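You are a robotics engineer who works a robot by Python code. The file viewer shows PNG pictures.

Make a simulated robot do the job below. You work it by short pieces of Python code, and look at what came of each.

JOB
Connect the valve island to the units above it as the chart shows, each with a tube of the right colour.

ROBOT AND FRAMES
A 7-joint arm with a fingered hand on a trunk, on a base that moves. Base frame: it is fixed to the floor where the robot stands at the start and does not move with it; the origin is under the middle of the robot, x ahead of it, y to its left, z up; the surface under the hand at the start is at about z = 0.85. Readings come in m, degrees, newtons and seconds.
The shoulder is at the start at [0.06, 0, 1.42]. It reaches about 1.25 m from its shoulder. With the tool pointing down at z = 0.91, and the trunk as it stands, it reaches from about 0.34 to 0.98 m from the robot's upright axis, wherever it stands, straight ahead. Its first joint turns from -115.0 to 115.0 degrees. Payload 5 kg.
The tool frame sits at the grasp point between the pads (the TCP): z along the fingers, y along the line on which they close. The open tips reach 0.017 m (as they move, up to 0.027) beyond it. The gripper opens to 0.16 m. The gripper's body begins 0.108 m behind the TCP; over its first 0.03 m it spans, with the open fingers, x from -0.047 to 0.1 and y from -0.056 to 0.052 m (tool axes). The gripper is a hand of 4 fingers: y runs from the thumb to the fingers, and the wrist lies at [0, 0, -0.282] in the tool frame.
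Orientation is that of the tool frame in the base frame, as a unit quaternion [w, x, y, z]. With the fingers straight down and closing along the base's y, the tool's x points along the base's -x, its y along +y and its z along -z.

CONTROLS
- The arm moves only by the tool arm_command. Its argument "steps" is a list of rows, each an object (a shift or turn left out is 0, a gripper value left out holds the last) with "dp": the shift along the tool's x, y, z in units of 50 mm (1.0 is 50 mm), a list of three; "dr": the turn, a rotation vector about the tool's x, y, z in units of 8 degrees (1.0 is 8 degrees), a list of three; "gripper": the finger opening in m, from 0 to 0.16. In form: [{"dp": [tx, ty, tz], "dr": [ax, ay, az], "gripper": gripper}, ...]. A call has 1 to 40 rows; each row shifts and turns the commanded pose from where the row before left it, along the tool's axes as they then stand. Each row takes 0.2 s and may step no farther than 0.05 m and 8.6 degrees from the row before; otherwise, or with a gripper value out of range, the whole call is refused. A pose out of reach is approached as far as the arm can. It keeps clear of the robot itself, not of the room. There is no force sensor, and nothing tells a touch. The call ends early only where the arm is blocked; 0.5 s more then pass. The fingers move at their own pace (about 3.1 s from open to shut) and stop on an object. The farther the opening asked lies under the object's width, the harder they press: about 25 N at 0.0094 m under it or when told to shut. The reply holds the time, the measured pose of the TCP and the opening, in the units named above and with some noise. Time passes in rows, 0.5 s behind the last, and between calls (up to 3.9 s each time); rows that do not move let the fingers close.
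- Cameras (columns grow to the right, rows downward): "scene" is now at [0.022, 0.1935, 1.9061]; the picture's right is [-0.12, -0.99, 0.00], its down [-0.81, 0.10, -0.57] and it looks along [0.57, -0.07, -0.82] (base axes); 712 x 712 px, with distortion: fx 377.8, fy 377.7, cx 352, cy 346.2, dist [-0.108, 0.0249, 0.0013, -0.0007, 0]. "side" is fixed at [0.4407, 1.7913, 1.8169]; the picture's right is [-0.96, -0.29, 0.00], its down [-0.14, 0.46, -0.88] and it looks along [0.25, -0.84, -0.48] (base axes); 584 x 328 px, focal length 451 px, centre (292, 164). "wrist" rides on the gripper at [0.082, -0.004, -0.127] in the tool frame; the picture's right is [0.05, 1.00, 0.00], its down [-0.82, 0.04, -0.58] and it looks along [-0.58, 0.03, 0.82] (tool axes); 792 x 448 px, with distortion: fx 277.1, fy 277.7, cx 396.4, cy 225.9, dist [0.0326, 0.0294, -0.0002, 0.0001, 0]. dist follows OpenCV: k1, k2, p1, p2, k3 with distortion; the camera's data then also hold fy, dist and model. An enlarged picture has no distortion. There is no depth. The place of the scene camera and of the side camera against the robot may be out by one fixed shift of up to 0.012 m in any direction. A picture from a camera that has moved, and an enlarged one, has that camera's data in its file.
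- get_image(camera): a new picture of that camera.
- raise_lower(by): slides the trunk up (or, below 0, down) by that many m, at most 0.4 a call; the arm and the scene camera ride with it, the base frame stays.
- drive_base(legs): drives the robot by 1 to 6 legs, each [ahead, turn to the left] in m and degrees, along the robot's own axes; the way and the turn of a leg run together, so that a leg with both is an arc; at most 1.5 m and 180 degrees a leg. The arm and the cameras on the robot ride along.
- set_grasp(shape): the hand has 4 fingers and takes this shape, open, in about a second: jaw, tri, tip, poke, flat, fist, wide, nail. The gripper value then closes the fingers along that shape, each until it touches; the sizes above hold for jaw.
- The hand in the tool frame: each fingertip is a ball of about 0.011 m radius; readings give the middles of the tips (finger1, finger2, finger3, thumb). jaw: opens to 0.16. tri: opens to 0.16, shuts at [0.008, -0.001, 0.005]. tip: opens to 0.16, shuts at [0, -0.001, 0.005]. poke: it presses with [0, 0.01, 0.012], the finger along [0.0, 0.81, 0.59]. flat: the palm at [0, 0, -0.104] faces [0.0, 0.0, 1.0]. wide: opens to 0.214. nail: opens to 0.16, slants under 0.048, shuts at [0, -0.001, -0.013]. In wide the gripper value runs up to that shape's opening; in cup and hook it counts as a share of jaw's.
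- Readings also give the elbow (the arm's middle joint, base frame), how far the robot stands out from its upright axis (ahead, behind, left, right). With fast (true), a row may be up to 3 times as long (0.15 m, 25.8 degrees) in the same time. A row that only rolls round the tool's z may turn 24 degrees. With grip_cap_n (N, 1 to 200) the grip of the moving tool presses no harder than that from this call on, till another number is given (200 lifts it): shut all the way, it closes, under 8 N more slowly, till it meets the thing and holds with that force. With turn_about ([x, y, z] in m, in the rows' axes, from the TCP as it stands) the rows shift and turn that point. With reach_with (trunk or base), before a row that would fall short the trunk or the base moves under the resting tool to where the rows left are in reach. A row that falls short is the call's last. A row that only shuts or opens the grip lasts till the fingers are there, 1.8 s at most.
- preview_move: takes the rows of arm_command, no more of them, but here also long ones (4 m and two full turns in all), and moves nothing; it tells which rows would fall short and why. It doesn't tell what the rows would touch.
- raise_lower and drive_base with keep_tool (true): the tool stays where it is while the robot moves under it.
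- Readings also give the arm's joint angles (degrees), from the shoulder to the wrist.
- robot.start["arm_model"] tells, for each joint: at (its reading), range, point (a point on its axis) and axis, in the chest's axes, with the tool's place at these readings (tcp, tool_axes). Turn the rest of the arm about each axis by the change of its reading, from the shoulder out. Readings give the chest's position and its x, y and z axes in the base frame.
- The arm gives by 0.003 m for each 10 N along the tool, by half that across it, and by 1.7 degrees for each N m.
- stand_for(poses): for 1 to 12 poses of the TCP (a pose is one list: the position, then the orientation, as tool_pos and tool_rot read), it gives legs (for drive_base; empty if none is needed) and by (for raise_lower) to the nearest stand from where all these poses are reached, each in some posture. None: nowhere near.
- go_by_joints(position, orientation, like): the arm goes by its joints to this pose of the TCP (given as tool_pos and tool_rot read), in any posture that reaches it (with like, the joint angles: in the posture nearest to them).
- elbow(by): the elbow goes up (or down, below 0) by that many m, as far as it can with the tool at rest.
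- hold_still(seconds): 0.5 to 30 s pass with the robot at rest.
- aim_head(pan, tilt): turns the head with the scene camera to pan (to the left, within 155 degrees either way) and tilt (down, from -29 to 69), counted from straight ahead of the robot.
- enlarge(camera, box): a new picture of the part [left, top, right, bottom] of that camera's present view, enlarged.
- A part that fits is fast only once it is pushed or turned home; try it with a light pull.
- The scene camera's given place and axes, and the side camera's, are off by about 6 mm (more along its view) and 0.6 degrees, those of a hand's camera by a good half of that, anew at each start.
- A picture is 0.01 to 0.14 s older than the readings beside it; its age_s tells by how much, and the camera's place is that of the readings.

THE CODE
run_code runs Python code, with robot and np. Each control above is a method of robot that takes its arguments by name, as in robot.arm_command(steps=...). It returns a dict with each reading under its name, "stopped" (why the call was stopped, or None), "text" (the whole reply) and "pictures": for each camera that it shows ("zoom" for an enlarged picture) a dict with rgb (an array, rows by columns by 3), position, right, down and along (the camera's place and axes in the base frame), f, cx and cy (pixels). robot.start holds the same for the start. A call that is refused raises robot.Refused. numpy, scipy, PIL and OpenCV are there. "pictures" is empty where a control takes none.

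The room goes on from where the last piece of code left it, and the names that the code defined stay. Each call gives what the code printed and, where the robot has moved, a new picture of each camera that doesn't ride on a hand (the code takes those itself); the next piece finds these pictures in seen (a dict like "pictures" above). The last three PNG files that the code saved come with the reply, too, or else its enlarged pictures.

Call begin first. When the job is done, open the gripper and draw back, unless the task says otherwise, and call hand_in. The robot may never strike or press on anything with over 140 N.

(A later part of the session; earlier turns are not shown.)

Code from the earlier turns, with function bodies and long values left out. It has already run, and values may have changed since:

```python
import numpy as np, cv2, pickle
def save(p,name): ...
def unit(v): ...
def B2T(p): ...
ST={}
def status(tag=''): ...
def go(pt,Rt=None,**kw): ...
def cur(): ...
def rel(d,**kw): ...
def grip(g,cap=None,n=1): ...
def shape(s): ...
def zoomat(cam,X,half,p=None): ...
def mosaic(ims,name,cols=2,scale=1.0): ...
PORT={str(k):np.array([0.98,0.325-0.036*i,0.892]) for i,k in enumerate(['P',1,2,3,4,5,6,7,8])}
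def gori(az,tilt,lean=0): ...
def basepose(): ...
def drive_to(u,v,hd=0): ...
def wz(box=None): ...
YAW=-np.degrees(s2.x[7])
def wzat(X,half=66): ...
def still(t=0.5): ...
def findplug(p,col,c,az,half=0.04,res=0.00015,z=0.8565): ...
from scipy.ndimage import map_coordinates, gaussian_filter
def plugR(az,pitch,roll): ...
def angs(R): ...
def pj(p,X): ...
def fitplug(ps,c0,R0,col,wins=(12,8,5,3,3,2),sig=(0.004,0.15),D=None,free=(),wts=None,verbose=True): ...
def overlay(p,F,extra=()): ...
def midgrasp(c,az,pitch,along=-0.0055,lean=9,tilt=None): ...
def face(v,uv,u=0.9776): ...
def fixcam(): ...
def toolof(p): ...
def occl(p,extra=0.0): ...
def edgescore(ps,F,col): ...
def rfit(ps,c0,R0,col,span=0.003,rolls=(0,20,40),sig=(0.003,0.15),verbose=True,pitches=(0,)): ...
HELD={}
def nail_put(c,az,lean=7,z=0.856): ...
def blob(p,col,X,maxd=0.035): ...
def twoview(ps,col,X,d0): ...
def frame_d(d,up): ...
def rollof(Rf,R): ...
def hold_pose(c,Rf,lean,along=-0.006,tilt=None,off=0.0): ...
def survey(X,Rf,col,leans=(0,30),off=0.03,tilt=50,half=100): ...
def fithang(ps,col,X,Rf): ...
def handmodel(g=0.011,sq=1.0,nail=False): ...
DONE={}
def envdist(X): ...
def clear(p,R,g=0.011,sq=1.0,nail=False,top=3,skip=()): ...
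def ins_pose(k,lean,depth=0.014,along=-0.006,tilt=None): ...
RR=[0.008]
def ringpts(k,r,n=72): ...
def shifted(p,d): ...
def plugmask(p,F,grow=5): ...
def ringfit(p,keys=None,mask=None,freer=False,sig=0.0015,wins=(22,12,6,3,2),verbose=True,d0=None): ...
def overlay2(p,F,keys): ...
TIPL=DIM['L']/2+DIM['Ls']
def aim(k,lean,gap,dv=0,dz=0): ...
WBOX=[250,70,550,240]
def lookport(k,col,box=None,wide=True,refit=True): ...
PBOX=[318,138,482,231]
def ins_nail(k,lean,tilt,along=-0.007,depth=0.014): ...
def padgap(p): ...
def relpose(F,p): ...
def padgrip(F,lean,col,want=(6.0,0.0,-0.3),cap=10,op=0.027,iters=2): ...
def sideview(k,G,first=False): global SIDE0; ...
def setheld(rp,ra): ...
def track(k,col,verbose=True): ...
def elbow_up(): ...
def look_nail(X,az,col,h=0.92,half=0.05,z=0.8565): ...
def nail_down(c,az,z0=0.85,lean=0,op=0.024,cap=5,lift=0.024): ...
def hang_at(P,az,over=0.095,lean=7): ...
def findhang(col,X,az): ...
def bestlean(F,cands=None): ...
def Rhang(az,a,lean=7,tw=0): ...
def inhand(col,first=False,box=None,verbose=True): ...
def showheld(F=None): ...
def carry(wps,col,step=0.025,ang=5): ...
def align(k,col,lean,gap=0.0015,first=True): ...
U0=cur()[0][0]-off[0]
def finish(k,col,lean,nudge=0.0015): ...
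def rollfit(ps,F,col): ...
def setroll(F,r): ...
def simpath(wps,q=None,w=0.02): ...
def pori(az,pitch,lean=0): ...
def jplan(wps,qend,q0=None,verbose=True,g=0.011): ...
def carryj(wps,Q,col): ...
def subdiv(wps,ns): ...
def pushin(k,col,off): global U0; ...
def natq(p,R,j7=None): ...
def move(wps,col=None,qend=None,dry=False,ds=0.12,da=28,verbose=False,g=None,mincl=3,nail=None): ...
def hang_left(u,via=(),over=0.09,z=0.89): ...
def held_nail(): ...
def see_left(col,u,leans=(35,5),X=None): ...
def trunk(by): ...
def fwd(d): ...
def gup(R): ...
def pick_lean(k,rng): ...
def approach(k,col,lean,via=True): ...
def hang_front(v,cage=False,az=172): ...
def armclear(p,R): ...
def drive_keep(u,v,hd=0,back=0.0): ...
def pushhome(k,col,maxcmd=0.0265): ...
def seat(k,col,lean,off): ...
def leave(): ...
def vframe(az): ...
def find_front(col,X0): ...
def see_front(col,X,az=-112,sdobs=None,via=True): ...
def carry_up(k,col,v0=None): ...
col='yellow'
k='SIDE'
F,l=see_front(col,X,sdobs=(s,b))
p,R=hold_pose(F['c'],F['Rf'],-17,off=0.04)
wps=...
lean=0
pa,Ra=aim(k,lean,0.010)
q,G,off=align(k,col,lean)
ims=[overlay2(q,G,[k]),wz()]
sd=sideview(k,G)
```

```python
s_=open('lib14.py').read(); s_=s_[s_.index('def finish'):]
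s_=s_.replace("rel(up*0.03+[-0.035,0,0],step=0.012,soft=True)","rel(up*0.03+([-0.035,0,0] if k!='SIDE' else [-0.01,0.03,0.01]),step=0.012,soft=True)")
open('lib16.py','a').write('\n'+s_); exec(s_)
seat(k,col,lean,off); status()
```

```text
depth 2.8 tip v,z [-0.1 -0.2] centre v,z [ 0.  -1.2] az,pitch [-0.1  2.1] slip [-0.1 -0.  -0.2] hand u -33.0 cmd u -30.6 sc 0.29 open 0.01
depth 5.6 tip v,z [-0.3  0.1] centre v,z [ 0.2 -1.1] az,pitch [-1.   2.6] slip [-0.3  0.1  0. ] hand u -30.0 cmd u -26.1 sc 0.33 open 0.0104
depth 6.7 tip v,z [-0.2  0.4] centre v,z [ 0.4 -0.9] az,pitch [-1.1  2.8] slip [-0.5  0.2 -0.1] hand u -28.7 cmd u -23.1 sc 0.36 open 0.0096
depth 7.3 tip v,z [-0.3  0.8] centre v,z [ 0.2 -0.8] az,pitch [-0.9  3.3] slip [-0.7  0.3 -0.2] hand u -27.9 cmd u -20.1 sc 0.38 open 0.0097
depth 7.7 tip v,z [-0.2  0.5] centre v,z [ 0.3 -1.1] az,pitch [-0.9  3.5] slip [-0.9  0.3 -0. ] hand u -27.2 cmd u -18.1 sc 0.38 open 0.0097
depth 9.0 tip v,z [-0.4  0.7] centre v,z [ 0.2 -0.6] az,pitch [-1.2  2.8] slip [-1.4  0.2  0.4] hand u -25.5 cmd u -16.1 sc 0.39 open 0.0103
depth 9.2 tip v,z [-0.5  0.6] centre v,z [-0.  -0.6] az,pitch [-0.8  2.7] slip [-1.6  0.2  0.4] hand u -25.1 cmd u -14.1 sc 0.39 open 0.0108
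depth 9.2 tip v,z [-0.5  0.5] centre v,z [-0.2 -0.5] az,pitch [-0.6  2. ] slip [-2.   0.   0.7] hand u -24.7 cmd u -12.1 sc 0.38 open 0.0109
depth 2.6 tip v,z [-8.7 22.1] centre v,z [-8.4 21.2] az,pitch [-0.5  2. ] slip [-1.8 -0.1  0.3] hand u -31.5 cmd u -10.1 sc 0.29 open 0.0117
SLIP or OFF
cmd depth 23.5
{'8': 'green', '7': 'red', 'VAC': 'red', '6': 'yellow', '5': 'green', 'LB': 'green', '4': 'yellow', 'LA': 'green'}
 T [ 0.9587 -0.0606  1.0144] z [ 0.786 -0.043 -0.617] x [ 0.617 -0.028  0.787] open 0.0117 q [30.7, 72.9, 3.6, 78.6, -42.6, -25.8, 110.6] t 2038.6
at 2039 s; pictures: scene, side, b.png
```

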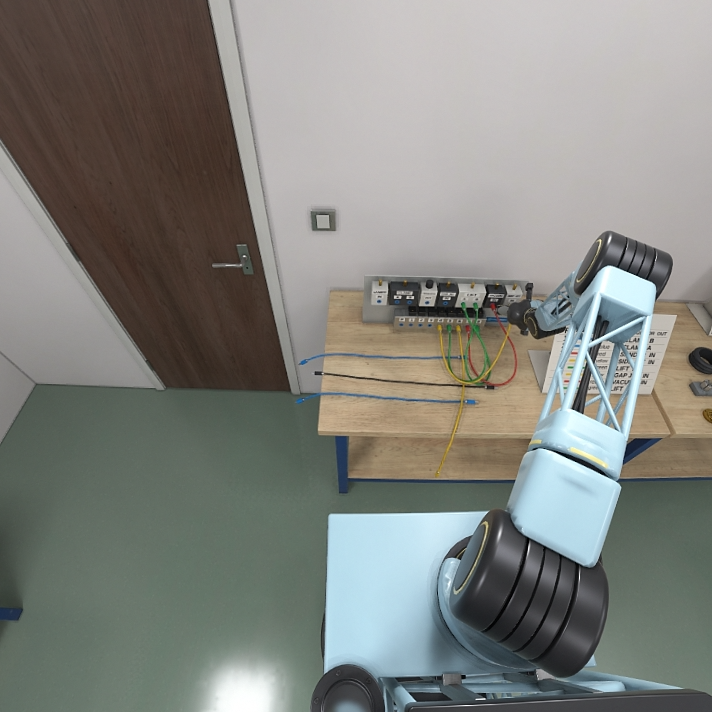

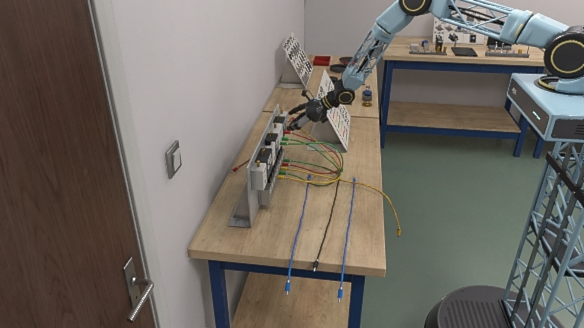

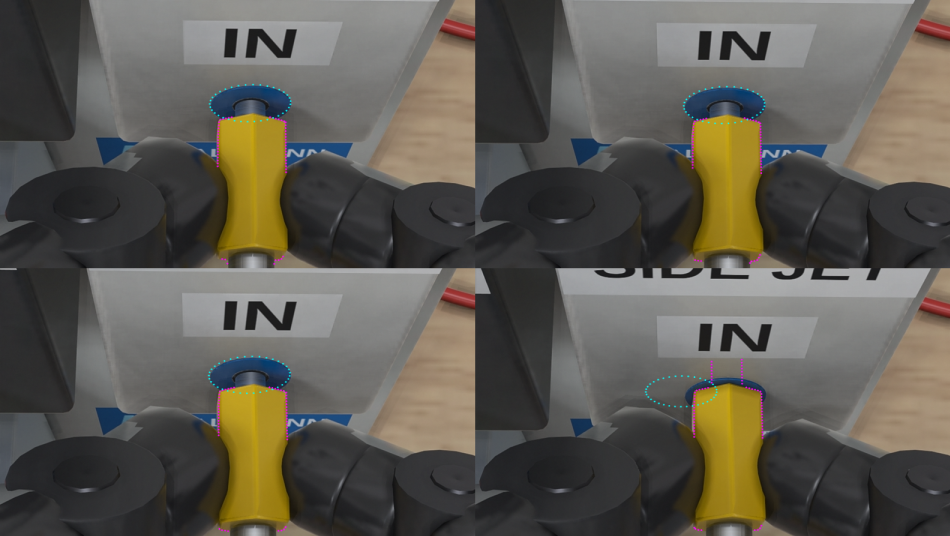

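```python
src='''
LASTD=[np.zeros(3)]
def track(k,col,verbose=True):
    p=occl(wz(PBOX)); tp,tR=toolof(p); F=dict(c=tp+tR@HELD['c'],R=tR@HELD['R'])
    w=occl(wz(WBOX),0.002); r=ringfit(w,mask=plugmask(w,F,9),verbose=False,d0=LASTD[0],wins=(14,8,4,3,2)); d=r[0] if r else LASTD[0]
    if np.linalg.norm(d-LASTD[0])>0.0035: print('(ring fit jumped)',end=' '); d=LASTD[0]
    LASTD[0]=d; q=shifted(p,d); q['clip']=PORT[k][0]-0.003; c0=F['c']+d
    G=rfit([q],c0,F['R'],col,span=0.002,rolls=(0,),sig=(0.0006,0.03),verbose=False)
    slip=(G['c']-c0); off=G['c']+G['R'][:,0]*TIPL-PORT[k]
    if verbose: print('depth %.1f'%(off[0]*1000),'tip v,z',(off[1:]*1000).round(1),'az,pitch',(angs(G['R'])[:2]-[YAW,0]).round(1),'slip',(slip*1000).round(1),'hand u %.1f'%((tp+d-PORT[k])[0]*1000),'cmd u %.1f'%((cur()[0]-PORT[k])[0]*1000),'sc %.2f'%G['sc'],'open',ST['r']['opening'])
    return q,G,off,slip
_lookport=lookport
def lookport(k,col,**kw):
    r=_lookport(k,col,**kw); LASTD[0]=r[3]; return r
'''
open('lib16.py','a').write(src); exec(src)
LASTD[0]=np.array([-0.0012,0.0002,0.0003])
q,G,o,sl=track(k,col); a0=overlay2(q,G,[k]); sd=zoomat('side',PORT[k]+[-0.015,0.03,0],24)
mosaic([a0,sd],'b.png',cols=1)
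```

```text
(ring fit jumped) depth 11.7 tip v,z [-1.1 -0. ] az,pitch [-0.5  2.1] slip [-1.8 -0.1  0.4] hand u -22.4 cmd u -10.1 sc 0.39 open 0.0117
at 2039 s; pictures: b.png
```

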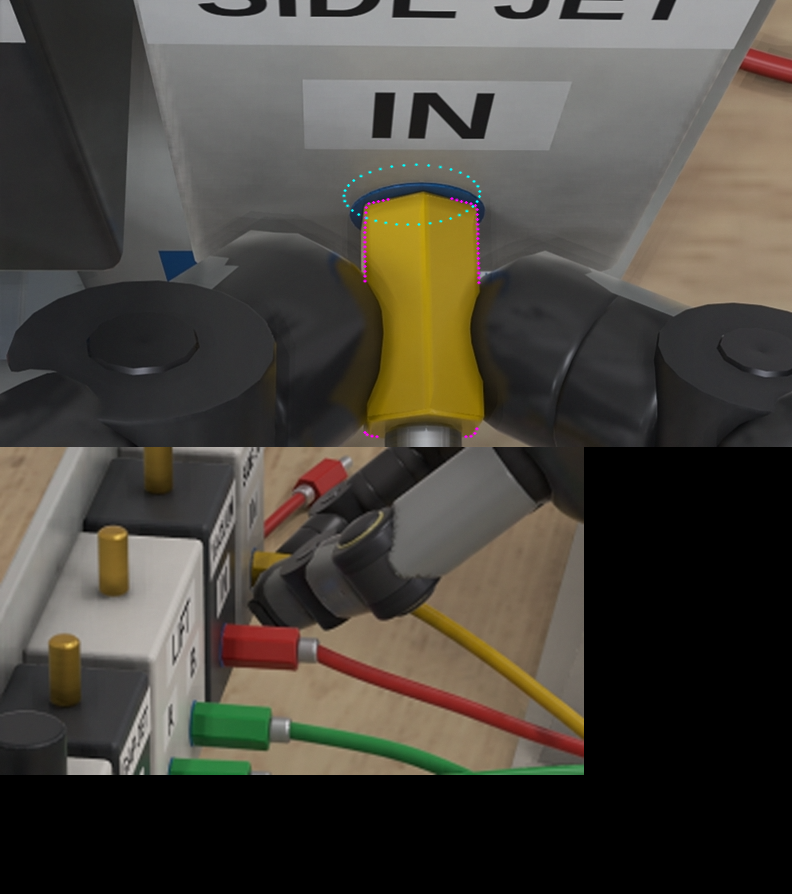

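```python
src='''
def depth_by_ring(p,G):
    f=gaussian_filter(p['rgb'].astype(float),(0.8,0.8,0)); bl=(f[...,2]-f[...,0])/(f.sum(2)+25); Rf=plugR(YAW,0,0); tip=G['c']+G['R'][:,0]*TIPL
    cam=unit((B2T(p['position'])-tip)*[0,1,1]); a=np.linspace(-0.9,0.9,31); side=np.cross(Rf[:,0],cam); N=np.outer(np.cos(a),cam)+np.outer(np.sin(a),side); ds=np.arange(0.0,0.0171,0.0001); sc=[]
    for d in ds:
        c=tip-G['R'][:,0]*d; uv=pj(p,c+N*RR[0]); n=pj(p,c+N*(RR[0]+0.001))-uv; n/=np.linalg.norm(n,axis=1)[:,None]
        v=[map_coordinates(bl,[uv[:,1]+s*n[:,1],uv[:,0]+s*n[:,0]],order=1,mode='nearest') for s in (-2,2)]; sc.append(np.mean(v[0]-v[1]))
    i=int(np.argmax(sc)); return ds[i],sc[i]
def track(k,col,verbose=True):
    p=occl(wz(PBOX)); tp,tR=toolof(p); F=dict(c=tp+tR@HELD['c'],R=tR@HELD['R'])
    w=occl(wz(WBOX),0.002); r=ringfit(w,mask=plugmask(w,F,9),verbose=False,d0=LASTD[0],wins=(14,8,4,3,2)); good=r is not None and len(r[2])>1 and r[3]>60 and np.linalg.norm(r[0]-LASTD[0])<0.004
    d=r[0] if good else LASTD[0]; LASTD[0]=d; q=shifted(p,d); q['clip']=PORT[k][0]-0.003; c0=F['c']+d
    G=rfit([q],c0,F['R'],col,span=0.002,rolls=(0,),sig=(0.0006,0.03),verbose=False)
    slip=(G['c']-c0); off=G['c']+G['R'][:,0]*TIPL-PORT[k]; dr,sc=depth_by_ring(q,G)
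    if verbose: print('depth %.1f'%(off[0]*1000)+('' if good else '?'),'own ring %.1f (%.2f)'%(dr*1000,sc),'tip v,z',(off[1:]*1000).round(1),'az,pitch',(angs(G['R'])[:2]-[YAW,0]).round(1),'slip',(slip*1000).round(1),'cmd %.1f'%((cur()[0][0]-U0)*1000),'sc %.2f'%G['sc'],'open',ST['r']['opening'])
    if not good: off=np.array([dr,0,0])
    return q,G,off,slip
'''
open('lib16.py','a').write(src); exec(src)
q,G,o,sl=track(k,col)
if o[0]>0.0132:
    a,b=finish(k,col,lean,nudge=0.0); mosaic([a,b] if b is not None else [a],'a.png',cols=1)
print(DONE)
```

```text
depth 11.7? own ring 13.7 (0.25) tip v,z [-1.1 -0. ] az,pitch [-0.5  2.1] slip [-1.9 -0.1  0.4] cmd 23.5 sc 0.39 open 0.0117
depth 11.5? own ring 13.8 (0.29) tip v,z [-1.2  1.4] az,pitch [-0.8  3.4] slip [-0.4  0.  -0.1] cmd 10.3 sc 0.40 open 0.0107
{'8': 'green', '7': 'red', 'VAC': 'red', '6': 'yellow', '5': 'green', 'LB': 'green', '4': 'yellow', 'LA': 'green', 'SIDE': 'yellow'}
at 2046 s; pictures: scene, side, a.png
```

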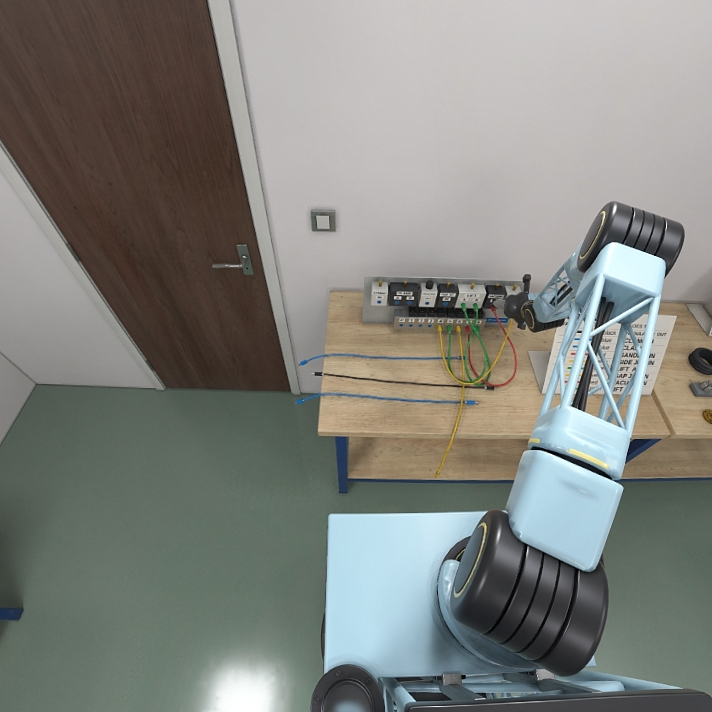

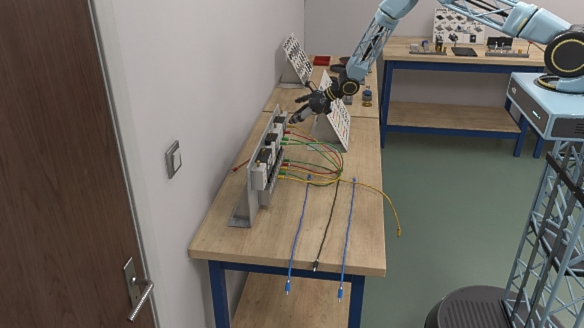

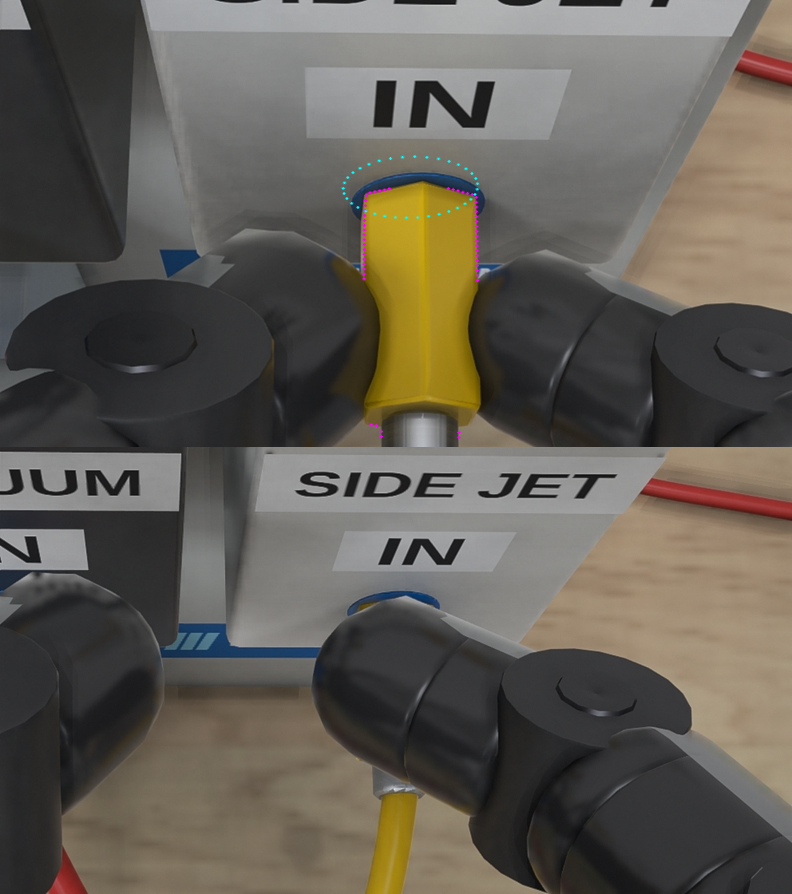

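```python
rel([-0.02,0.04,0.04],step=0.015); move([([0.80,0.10,1.2],gori(0,30,0))])
mosaic([zoomat('side',[0.96,0.02,1.0144],22),zoomat('side',[0.96,0.10,0.8944],22)],'a.png',cols=1,scale=1.5)
move([([0.63,0.29,1.28],gori(20,25,0))],ds=0.2); grip(0.05)
drive_to(0.0,-0.38,0); fwd(0.16); print(basepose())
move([([0.95,-0.46,1.30],gori(68,0,0)),([1.04,-0.50,1.22],gori(68,0,0)),([1.04,-0.503,0.96],gori(68,0,0))],g=0.05,ds=0.12); status()
print('open',clear(*cur(),0.05,0,True))
shape('nail'); grip(0.05,n=2); go([1.022,-0.503,0.92]); still()
c,az,tv=findplug(wzat([1.018,-0.503,0.8565],125),'red',[1.018,-0.503],68,half=0.05); save(tv,'b.png')
print(clear([c[0],c[1],0.8503],gori(az,0,0),0.024,0,True,skip=('top','apron')),armclear([c[0],c[1],0.8503],gori(az,0,0)))
```

```text
move: 2 legs, end q [ 32.  41.  16. 110.   0.   1.  69.] least clearance (40.5, 'chart', 'f3') dev 0.007
move: 2 legs, end q [ 30.  21.  26. 134.  22.   5.  42.] least clearance (99,) dev 0.004
(array([-0.0218, -0.3859,  1.4671]), np.float64(-1.7617941762633202))
(array([ 0.1385, -0.3896,  1.4672]), np.float64(-1.7788681963613815))
move: 8 legs, end q [ 6. 77. -0. 59. -0. 44. 14.] least clearance (27.8, 'wall', 'f1') dev 0.003
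 T [ 1.0405 -0.503   0.9599] z [ 0.  0. -1.] x [0.371 0.929 0.   ] open 0.0512 q [5.9, 76.6, 0.2, 59.1, -0.2, 44.3, 14.3] t 2081.6
open [(29.1, 'wall', 'f1'), (62.5, 'chart', 'thp'), (110.5, 'top', 'th')]
plug red [ 1.0174 -0.5084] az 71.1 L,W 0.0276 0.0146
[(33.4, 'chart', 'thp'), (50.8, 'wall', 'f1'), (301.8, 'plate', 'cam')] (array([ 6., 86., -0., 55.,  0., 39., 11.]), [(67, 'chart'), (131, 'wall')])
at 2087 s; pictures: scene, side, a.png, b.png
```

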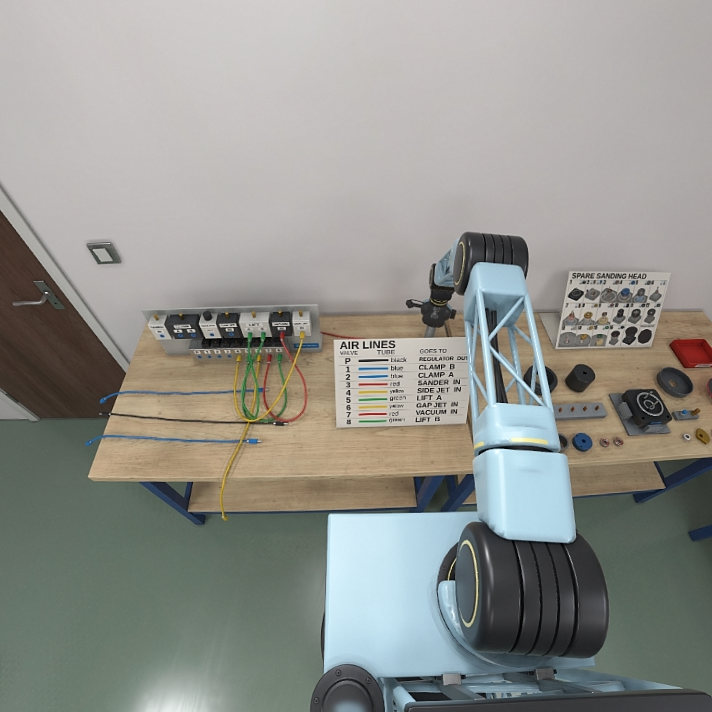

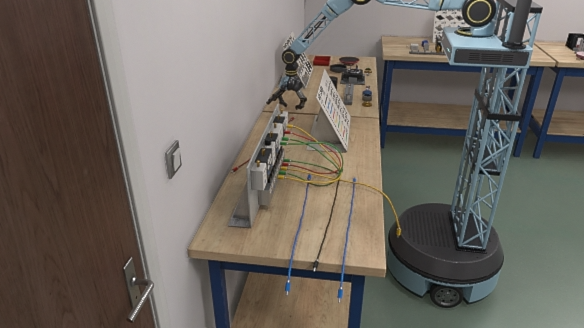

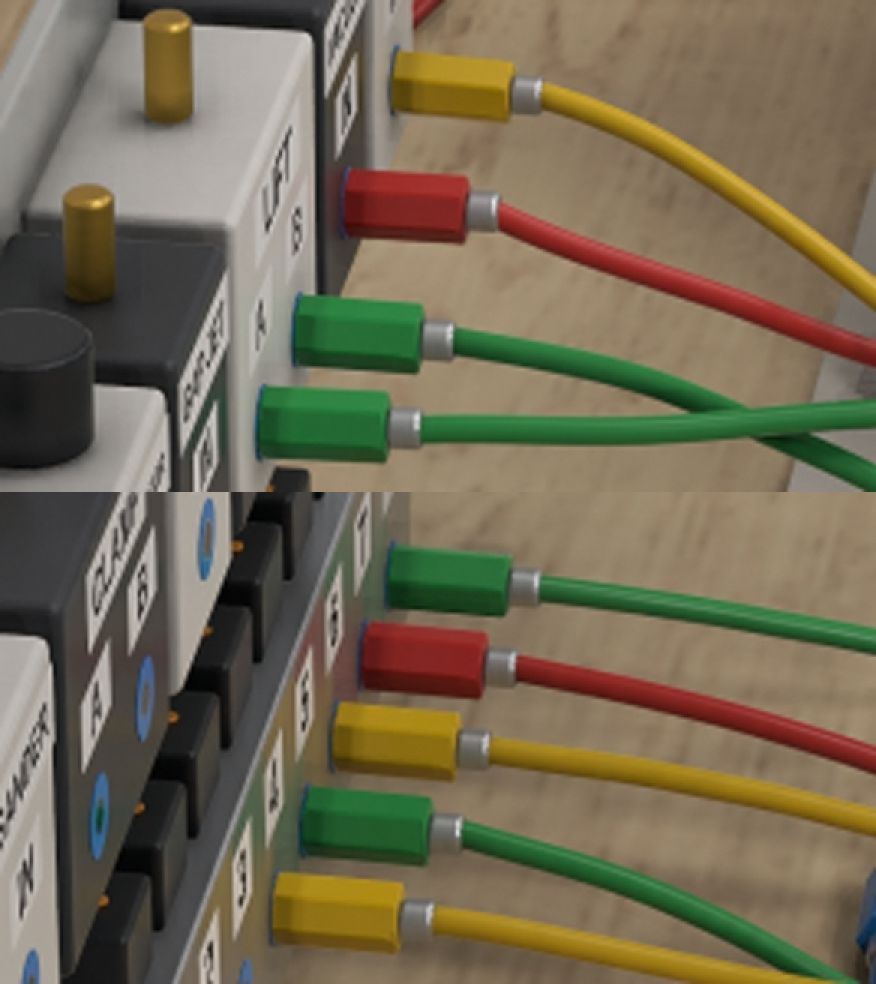

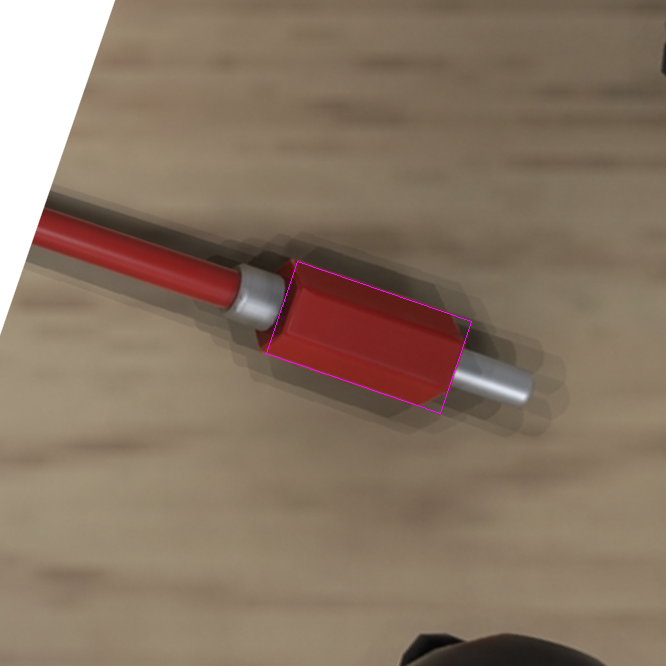

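```python
import inspect, glob
import re
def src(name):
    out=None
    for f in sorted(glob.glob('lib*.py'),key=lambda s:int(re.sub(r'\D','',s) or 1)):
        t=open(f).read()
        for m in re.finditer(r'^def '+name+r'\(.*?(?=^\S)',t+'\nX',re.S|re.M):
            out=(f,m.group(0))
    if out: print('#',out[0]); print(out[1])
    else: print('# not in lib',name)
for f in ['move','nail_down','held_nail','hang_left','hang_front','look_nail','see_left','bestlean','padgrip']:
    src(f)
```

```text
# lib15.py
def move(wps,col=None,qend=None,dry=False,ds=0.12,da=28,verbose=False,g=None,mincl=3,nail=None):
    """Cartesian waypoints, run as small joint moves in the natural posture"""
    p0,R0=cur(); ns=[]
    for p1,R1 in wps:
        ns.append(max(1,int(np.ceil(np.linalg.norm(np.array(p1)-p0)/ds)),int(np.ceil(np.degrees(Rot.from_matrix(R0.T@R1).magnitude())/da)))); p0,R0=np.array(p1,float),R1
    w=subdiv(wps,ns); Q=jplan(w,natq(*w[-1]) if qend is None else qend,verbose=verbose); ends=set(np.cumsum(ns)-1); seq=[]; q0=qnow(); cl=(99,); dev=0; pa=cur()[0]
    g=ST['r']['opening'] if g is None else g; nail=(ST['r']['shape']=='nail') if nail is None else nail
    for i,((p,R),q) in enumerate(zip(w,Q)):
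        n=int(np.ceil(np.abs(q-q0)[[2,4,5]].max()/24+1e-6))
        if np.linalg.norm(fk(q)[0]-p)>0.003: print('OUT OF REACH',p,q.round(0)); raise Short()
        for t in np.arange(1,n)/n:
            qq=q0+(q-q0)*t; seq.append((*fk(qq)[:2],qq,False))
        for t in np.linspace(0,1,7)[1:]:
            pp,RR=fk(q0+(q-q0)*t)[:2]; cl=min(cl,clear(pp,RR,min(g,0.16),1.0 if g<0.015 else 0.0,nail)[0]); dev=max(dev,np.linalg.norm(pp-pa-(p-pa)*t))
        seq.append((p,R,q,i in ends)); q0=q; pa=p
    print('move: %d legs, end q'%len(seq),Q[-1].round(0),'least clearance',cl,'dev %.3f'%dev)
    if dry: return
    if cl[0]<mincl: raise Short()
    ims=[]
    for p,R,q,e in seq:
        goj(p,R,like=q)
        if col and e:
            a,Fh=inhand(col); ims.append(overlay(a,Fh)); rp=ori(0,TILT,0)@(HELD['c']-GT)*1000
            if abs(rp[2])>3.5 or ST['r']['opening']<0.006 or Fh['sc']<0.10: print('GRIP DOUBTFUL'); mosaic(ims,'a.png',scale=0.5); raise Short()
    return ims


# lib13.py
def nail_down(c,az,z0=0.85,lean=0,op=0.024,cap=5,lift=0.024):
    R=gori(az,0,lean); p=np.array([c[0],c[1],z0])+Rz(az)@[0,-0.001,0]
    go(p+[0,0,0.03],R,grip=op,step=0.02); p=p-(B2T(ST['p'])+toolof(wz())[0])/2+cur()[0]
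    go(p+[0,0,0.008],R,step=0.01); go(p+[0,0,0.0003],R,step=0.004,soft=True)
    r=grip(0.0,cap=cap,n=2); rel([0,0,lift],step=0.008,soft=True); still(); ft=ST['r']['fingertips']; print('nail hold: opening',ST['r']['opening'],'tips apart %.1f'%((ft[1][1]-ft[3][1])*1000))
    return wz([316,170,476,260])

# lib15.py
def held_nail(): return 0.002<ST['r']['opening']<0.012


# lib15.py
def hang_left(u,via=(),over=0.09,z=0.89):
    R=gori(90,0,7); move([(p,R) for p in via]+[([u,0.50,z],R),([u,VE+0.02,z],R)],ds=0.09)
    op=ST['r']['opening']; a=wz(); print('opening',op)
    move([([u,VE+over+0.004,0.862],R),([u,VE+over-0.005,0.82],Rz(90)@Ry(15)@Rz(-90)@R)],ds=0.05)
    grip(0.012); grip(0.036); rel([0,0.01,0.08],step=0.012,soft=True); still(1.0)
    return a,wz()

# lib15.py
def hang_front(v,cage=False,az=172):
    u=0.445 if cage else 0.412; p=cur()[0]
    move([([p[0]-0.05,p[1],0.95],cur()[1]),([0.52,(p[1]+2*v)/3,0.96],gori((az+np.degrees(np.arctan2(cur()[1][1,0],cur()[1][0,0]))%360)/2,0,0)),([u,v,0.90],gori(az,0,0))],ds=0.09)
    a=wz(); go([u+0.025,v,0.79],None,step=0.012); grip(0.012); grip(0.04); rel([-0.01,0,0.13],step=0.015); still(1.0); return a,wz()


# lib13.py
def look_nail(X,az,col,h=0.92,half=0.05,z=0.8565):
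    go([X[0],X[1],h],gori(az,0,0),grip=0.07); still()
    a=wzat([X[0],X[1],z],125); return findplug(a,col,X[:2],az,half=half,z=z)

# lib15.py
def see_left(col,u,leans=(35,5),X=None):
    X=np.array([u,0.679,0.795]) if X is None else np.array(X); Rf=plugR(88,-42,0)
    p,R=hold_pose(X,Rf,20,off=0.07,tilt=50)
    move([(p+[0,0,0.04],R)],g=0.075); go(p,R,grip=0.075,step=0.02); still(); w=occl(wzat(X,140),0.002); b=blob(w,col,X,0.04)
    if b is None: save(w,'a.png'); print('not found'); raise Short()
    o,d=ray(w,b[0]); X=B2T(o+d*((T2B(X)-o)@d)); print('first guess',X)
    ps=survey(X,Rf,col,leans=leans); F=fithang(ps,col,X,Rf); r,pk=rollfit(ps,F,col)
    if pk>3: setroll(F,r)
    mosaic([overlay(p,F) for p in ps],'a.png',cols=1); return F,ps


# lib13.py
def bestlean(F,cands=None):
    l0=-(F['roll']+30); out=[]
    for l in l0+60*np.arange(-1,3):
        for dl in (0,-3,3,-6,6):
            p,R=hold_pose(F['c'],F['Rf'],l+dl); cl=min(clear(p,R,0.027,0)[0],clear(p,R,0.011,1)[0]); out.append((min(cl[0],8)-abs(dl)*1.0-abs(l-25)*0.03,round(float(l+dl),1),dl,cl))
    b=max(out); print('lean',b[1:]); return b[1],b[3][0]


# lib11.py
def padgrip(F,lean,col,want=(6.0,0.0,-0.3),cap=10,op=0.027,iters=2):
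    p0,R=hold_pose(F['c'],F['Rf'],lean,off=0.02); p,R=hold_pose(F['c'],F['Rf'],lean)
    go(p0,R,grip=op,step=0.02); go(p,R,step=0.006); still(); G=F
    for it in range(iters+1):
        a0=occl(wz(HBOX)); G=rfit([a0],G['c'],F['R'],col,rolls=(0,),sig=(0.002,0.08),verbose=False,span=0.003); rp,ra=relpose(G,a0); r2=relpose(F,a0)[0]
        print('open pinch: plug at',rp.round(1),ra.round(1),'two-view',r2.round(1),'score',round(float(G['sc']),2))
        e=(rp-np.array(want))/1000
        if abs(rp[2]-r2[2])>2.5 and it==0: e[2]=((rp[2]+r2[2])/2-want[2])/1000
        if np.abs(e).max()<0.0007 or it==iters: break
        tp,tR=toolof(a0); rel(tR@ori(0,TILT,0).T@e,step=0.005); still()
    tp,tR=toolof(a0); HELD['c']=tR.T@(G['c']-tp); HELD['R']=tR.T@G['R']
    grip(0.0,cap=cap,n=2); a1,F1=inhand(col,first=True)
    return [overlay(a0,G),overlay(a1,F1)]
at 2087 s; pictures: none, as the robot has not moved
```

```python
import dis
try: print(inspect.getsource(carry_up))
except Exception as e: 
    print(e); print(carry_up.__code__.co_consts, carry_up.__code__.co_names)
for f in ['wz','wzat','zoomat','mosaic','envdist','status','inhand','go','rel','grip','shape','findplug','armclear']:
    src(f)
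print(c,az,cur())
s=robot.get_image(camera='scene')['pictures']['scene']; d=robot.get_image(camera='side')['pictures']['side']
from PIL import Image
Image.fromarray(s['rgb']).save('a.png'); Image.fromarray(d['rgb']).resize((1168,656)).save('b.png')
w=robot.get_image(camera='wrist')['pictures']['wrist']; Image.fromarray(w['rgb']).save('c.png')
```

```text
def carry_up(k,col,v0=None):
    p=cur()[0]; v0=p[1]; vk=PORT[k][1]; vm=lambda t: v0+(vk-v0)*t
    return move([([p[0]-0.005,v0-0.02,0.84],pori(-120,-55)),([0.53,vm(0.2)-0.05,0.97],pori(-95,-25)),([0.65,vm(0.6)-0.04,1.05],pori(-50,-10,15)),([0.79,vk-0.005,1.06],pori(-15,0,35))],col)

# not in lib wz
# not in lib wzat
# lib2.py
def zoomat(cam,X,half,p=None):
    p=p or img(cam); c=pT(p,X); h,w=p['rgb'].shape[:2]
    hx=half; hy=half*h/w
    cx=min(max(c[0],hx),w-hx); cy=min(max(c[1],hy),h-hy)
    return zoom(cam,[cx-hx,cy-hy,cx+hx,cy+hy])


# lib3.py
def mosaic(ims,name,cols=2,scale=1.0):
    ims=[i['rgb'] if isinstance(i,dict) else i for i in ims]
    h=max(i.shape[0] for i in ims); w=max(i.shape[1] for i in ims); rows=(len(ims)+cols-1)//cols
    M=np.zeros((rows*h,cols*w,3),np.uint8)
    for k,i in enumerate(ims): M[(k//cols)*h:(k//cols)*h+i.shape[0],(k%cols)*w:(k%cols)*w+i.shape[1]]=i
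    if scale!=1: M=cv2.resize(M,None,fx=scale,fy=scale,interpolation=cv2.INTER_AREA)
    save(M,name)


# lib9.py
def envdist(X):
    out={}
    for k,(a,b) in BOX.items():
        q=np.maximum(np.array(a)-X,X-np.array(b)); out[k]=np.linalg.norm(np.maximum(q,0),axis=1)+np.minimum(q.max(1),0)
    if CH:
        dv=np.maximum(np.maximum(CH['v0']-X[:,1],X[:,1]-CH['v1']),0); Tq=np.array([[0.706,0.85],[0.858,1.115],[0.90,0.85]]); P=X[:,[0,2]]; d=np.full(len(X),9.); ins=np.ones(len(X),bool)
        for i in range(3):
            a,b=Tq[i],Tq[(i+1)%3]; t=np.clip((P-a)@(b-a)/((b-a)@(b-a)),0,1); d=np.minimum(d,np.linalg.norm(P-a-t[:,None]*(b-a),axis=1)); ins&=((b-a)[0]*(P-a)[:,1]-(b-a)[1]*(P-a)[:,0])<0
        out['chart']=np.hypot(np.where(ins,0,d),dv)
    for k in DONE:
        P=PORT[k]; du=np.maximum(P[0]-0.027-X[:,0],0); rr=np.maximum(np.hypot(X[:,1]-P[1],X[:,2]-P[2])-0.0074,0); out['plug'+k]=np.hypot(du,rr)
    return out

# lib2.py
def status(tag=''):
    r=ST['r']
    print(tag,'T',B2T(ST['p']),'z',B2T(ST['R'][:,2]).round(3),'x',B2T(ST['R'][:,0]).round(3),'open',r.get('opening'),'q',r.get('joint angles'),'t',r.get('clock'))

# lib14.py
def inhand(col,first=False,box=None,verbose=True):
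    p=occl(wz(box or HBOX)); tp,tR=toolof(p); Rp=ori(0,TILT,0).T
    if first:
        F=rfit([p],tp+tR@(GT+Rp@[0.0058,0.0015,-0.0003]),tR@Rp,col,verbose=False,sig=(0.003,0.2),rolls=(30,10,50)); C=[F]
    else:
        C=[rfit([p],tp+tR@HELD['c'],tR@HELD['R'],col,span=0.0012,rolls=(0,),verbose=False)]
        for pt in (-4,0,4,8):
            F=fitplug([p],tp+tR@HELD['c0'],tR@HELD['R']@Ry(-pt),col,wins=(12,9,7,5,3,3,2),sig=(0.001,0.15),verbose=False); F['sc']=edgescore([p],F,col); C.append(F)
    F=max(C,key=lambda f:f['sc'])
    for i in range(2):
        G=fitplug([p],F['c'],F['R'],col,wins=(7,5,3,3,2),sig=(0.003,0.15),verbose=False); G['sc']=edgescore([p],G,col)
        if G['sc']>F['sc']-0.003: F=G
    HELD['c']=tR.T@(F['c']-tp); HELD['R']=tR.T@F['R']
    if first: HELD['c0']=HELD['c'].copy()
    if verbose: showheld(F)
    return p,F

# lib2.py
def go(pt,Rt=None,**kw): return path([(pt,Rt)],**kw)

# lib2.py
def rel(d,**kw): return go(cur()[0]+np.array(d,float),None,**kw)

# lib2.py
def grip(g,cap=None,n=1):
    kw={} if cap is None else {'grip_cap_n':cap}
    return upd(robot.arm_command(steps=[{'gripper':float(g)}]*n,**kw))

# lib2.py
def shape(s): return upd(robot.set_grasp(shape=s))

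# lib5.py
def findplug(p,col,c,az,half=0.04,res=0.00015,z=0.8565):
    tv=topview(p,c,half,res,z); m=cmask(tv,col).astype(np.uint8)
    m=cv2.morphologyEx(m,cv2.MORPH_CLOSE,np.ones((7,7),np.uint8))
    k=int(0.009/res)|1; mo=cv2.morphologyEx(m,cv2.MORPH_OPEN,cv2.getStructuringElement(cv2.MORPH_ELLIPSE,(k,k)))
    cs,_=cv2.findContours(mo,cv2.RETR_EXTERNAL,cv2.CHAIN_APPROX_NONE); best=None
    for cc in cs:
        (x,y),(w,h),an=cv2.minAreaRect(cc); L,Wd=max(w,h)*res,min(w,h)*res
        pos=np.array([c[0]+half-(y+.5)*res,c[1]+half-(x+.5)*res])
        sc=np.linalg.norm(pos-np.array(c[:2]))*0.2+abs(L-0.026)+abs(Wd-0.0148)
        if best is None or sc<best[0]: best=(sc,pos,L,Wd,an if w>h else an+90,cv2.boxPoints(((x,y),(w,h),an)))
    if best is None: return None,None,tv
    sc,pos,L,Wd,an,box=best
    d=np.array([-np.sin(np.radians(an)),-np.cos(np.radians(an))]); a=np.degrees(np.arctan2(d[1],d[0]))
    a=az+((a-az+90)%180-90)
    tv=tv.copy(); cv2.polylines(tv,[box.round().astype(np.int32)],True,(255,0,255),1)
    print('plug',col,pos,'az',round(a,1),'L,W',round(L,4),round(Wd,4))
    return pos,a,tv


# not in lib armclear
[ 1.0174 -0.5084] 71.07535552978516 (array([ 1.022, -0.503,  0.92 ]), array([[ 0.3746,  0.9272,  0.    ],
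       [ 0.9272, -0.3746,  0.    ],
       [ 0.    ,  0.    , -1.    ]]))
at 2087 s; pictures: a.png, b.png, c.png
```

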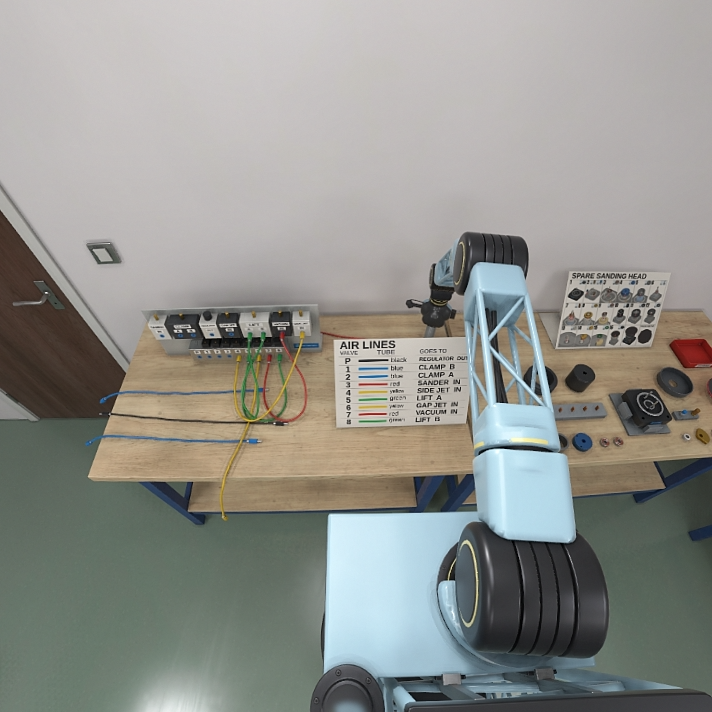

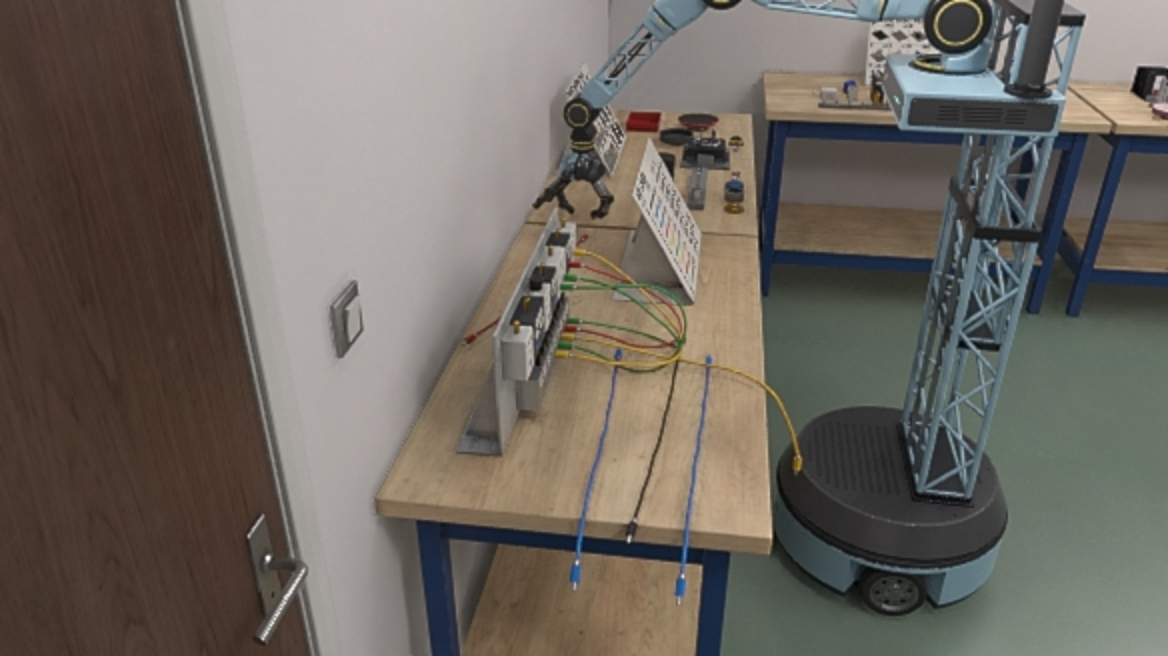

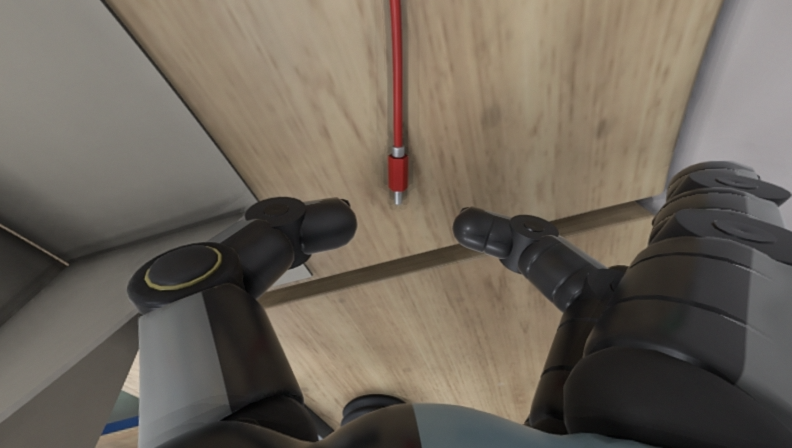

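```python
a=nail_down(c,az,lift=0.04); print(held_nail()); mosaic([a,wz()],'a.png',cols=1); status()
```

```text
nail hold: opening 0.0046 tips apart 28.5
True
 T [ 1.0186 -0.5075  0.8889] z [-0.002 -0.001 -1.   ] x [ 0.327  0.945 -0.002] open 0.0046 q [6.6, 81.7, 0.5, 58.5, -0.8, 40.1, 11.5] t 2093.2
at 2093 s; pictures: scene, side, a.png
```

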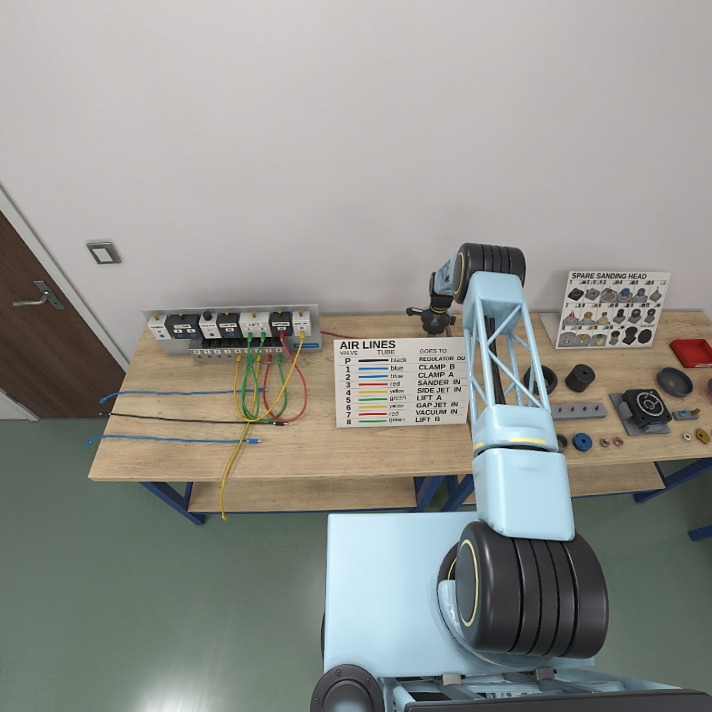

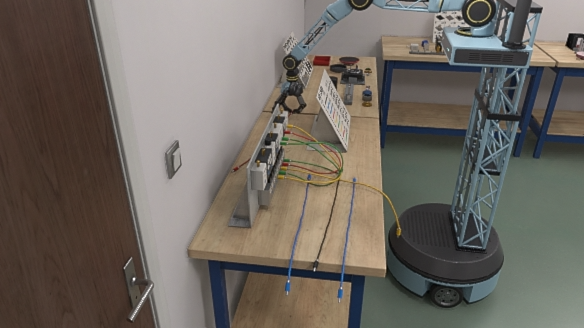

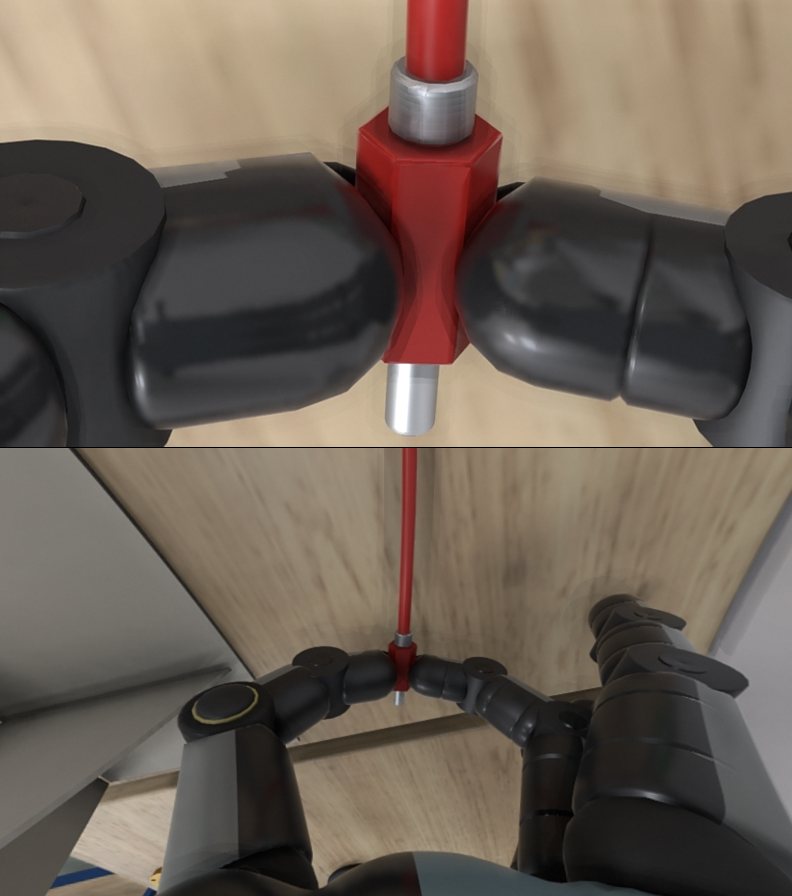

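```python
wps=[([1.02,-0.48,1.05],gori(75,0,0)),([1.02,-0.43,1.25],gori(100,-12,0)),([1.02,-0.38,1.45],gori(140,-30,0))]
move(wps,dry=True,verbose=True)
move(wps,ds=0.08); print(held_nail(),ST['r']['opening']); still(); mosaic([wz()],'a.png',cols=1); status()
```

```text
[ 1.019 -0.494  0.97 ] [ 6. 73.  1. 65. -1. 41. 10.] err 0.0000 dev 0.001 0 deg (28.2, 'top', 'f2n')
[ 1.02 -0.48  1.05] [ 5. 66.  1. 70. -1. 44. 10.] err 0.0000 dev 0.001 0 deg (72.5, 'chart', 'thp')
[ 1.02  -0.455  1.15 ] [ 0. 57. -1. 74. -7. 49.  5.] err 0.0000 dev 0.001 0 deg (76.1, 'wall', 'f1')
[ 1.02 -0.43  1.25] [ -4.  50.  -2.  75. -13.  54.  -1.] err 0.0000 dev 0.001 0 deg (77.2, 'wall', 'f3')
[ 1.02  -0.405  1.35 ] [ -9.  40.  -3.  82. -22.  49. -12.] err 0.0000 dev 0.002 0 deg (75.2, 'wall', 'f3')
[ 1.02 -0.38  1.45] [-13.  31.  -4.  87. -28.  44. -25.] err 0.0000 dev 0.002 0 deg (79.8, 'wall', 'f3')
move: 6 legs, end q [-13.  31.  -4.  87. -28.  44. -25.] least clearance (36.4, 'top', 'f1') dev 0.002
move: 9 legs, end q [-13.  31.  -4.  87. -28.  44. -25.] least clearance (31.9, 'top', 'f1') dev 0.001
True 0.0047
 T [ 1.0205 -0.3804  1.4496] z [ 0.383 -0.322 -0.866] x [-0.663  0.556 -0.5  ] open 0.0047 q [-12.6, 31.0, -4.0, 87.1, -28.7, 44.7, -24.5] t 2105.2
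at 2105 s; pictures: scene, side, a.png
```

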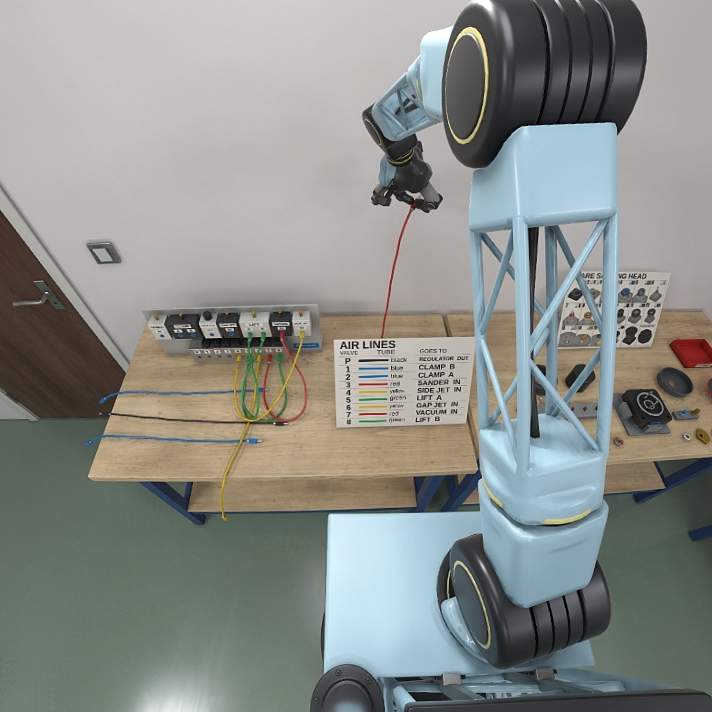

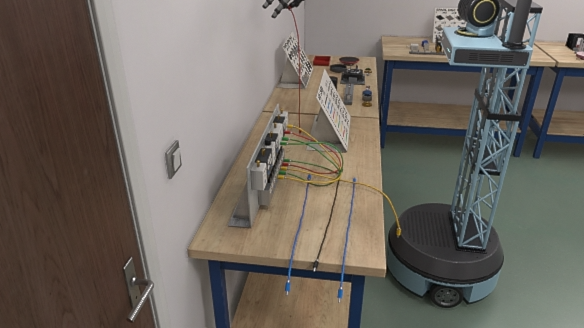

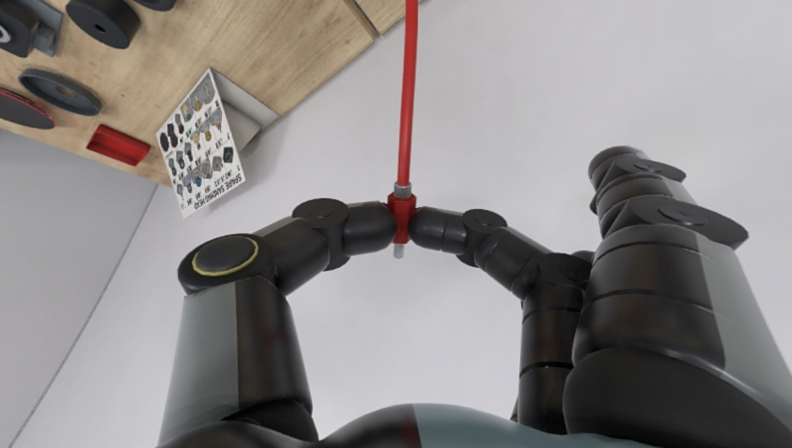

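```python
trunk(0.15); status()
wps=[([1.02,-0.38,1.70],gori(165,-48,0)),([1.0,-0.36,1.83],gori(180,-62,0))]
move(wps,ds=0.08); print(held_nail(),ST['r']['opening']); still(1.5); mosaic([wz()],'a.png',cols=1); status()
```

```text
T [ 1.0207 -0.3803  1.6001] z [ 0.383 -0.322 -0.866] x [-0.663  0.556 -0.5  ] open 0.0047 q [-13.1, 31.0, -4.7, 87.1, -28.2, 44.5, -24.9] t 2112.5
move: 4 legs, end q [-10.   8.  -6. 105. -23.   5. -65.] least clearance (94.6, 'wall', 'f3') dev 0.003
True 0.0047
 T [ 1.0009 -0.3599  1.8303] z [ 0.882  0.001 -0.471] x [-0.471  0.003 -0.882] open 0.0047 q [-10.5, 8.1, -6.2, 105.3, -20.4, 5.2, -67.6] t 2121.0
at 2121 s; pictures: scene, side, a.png
```

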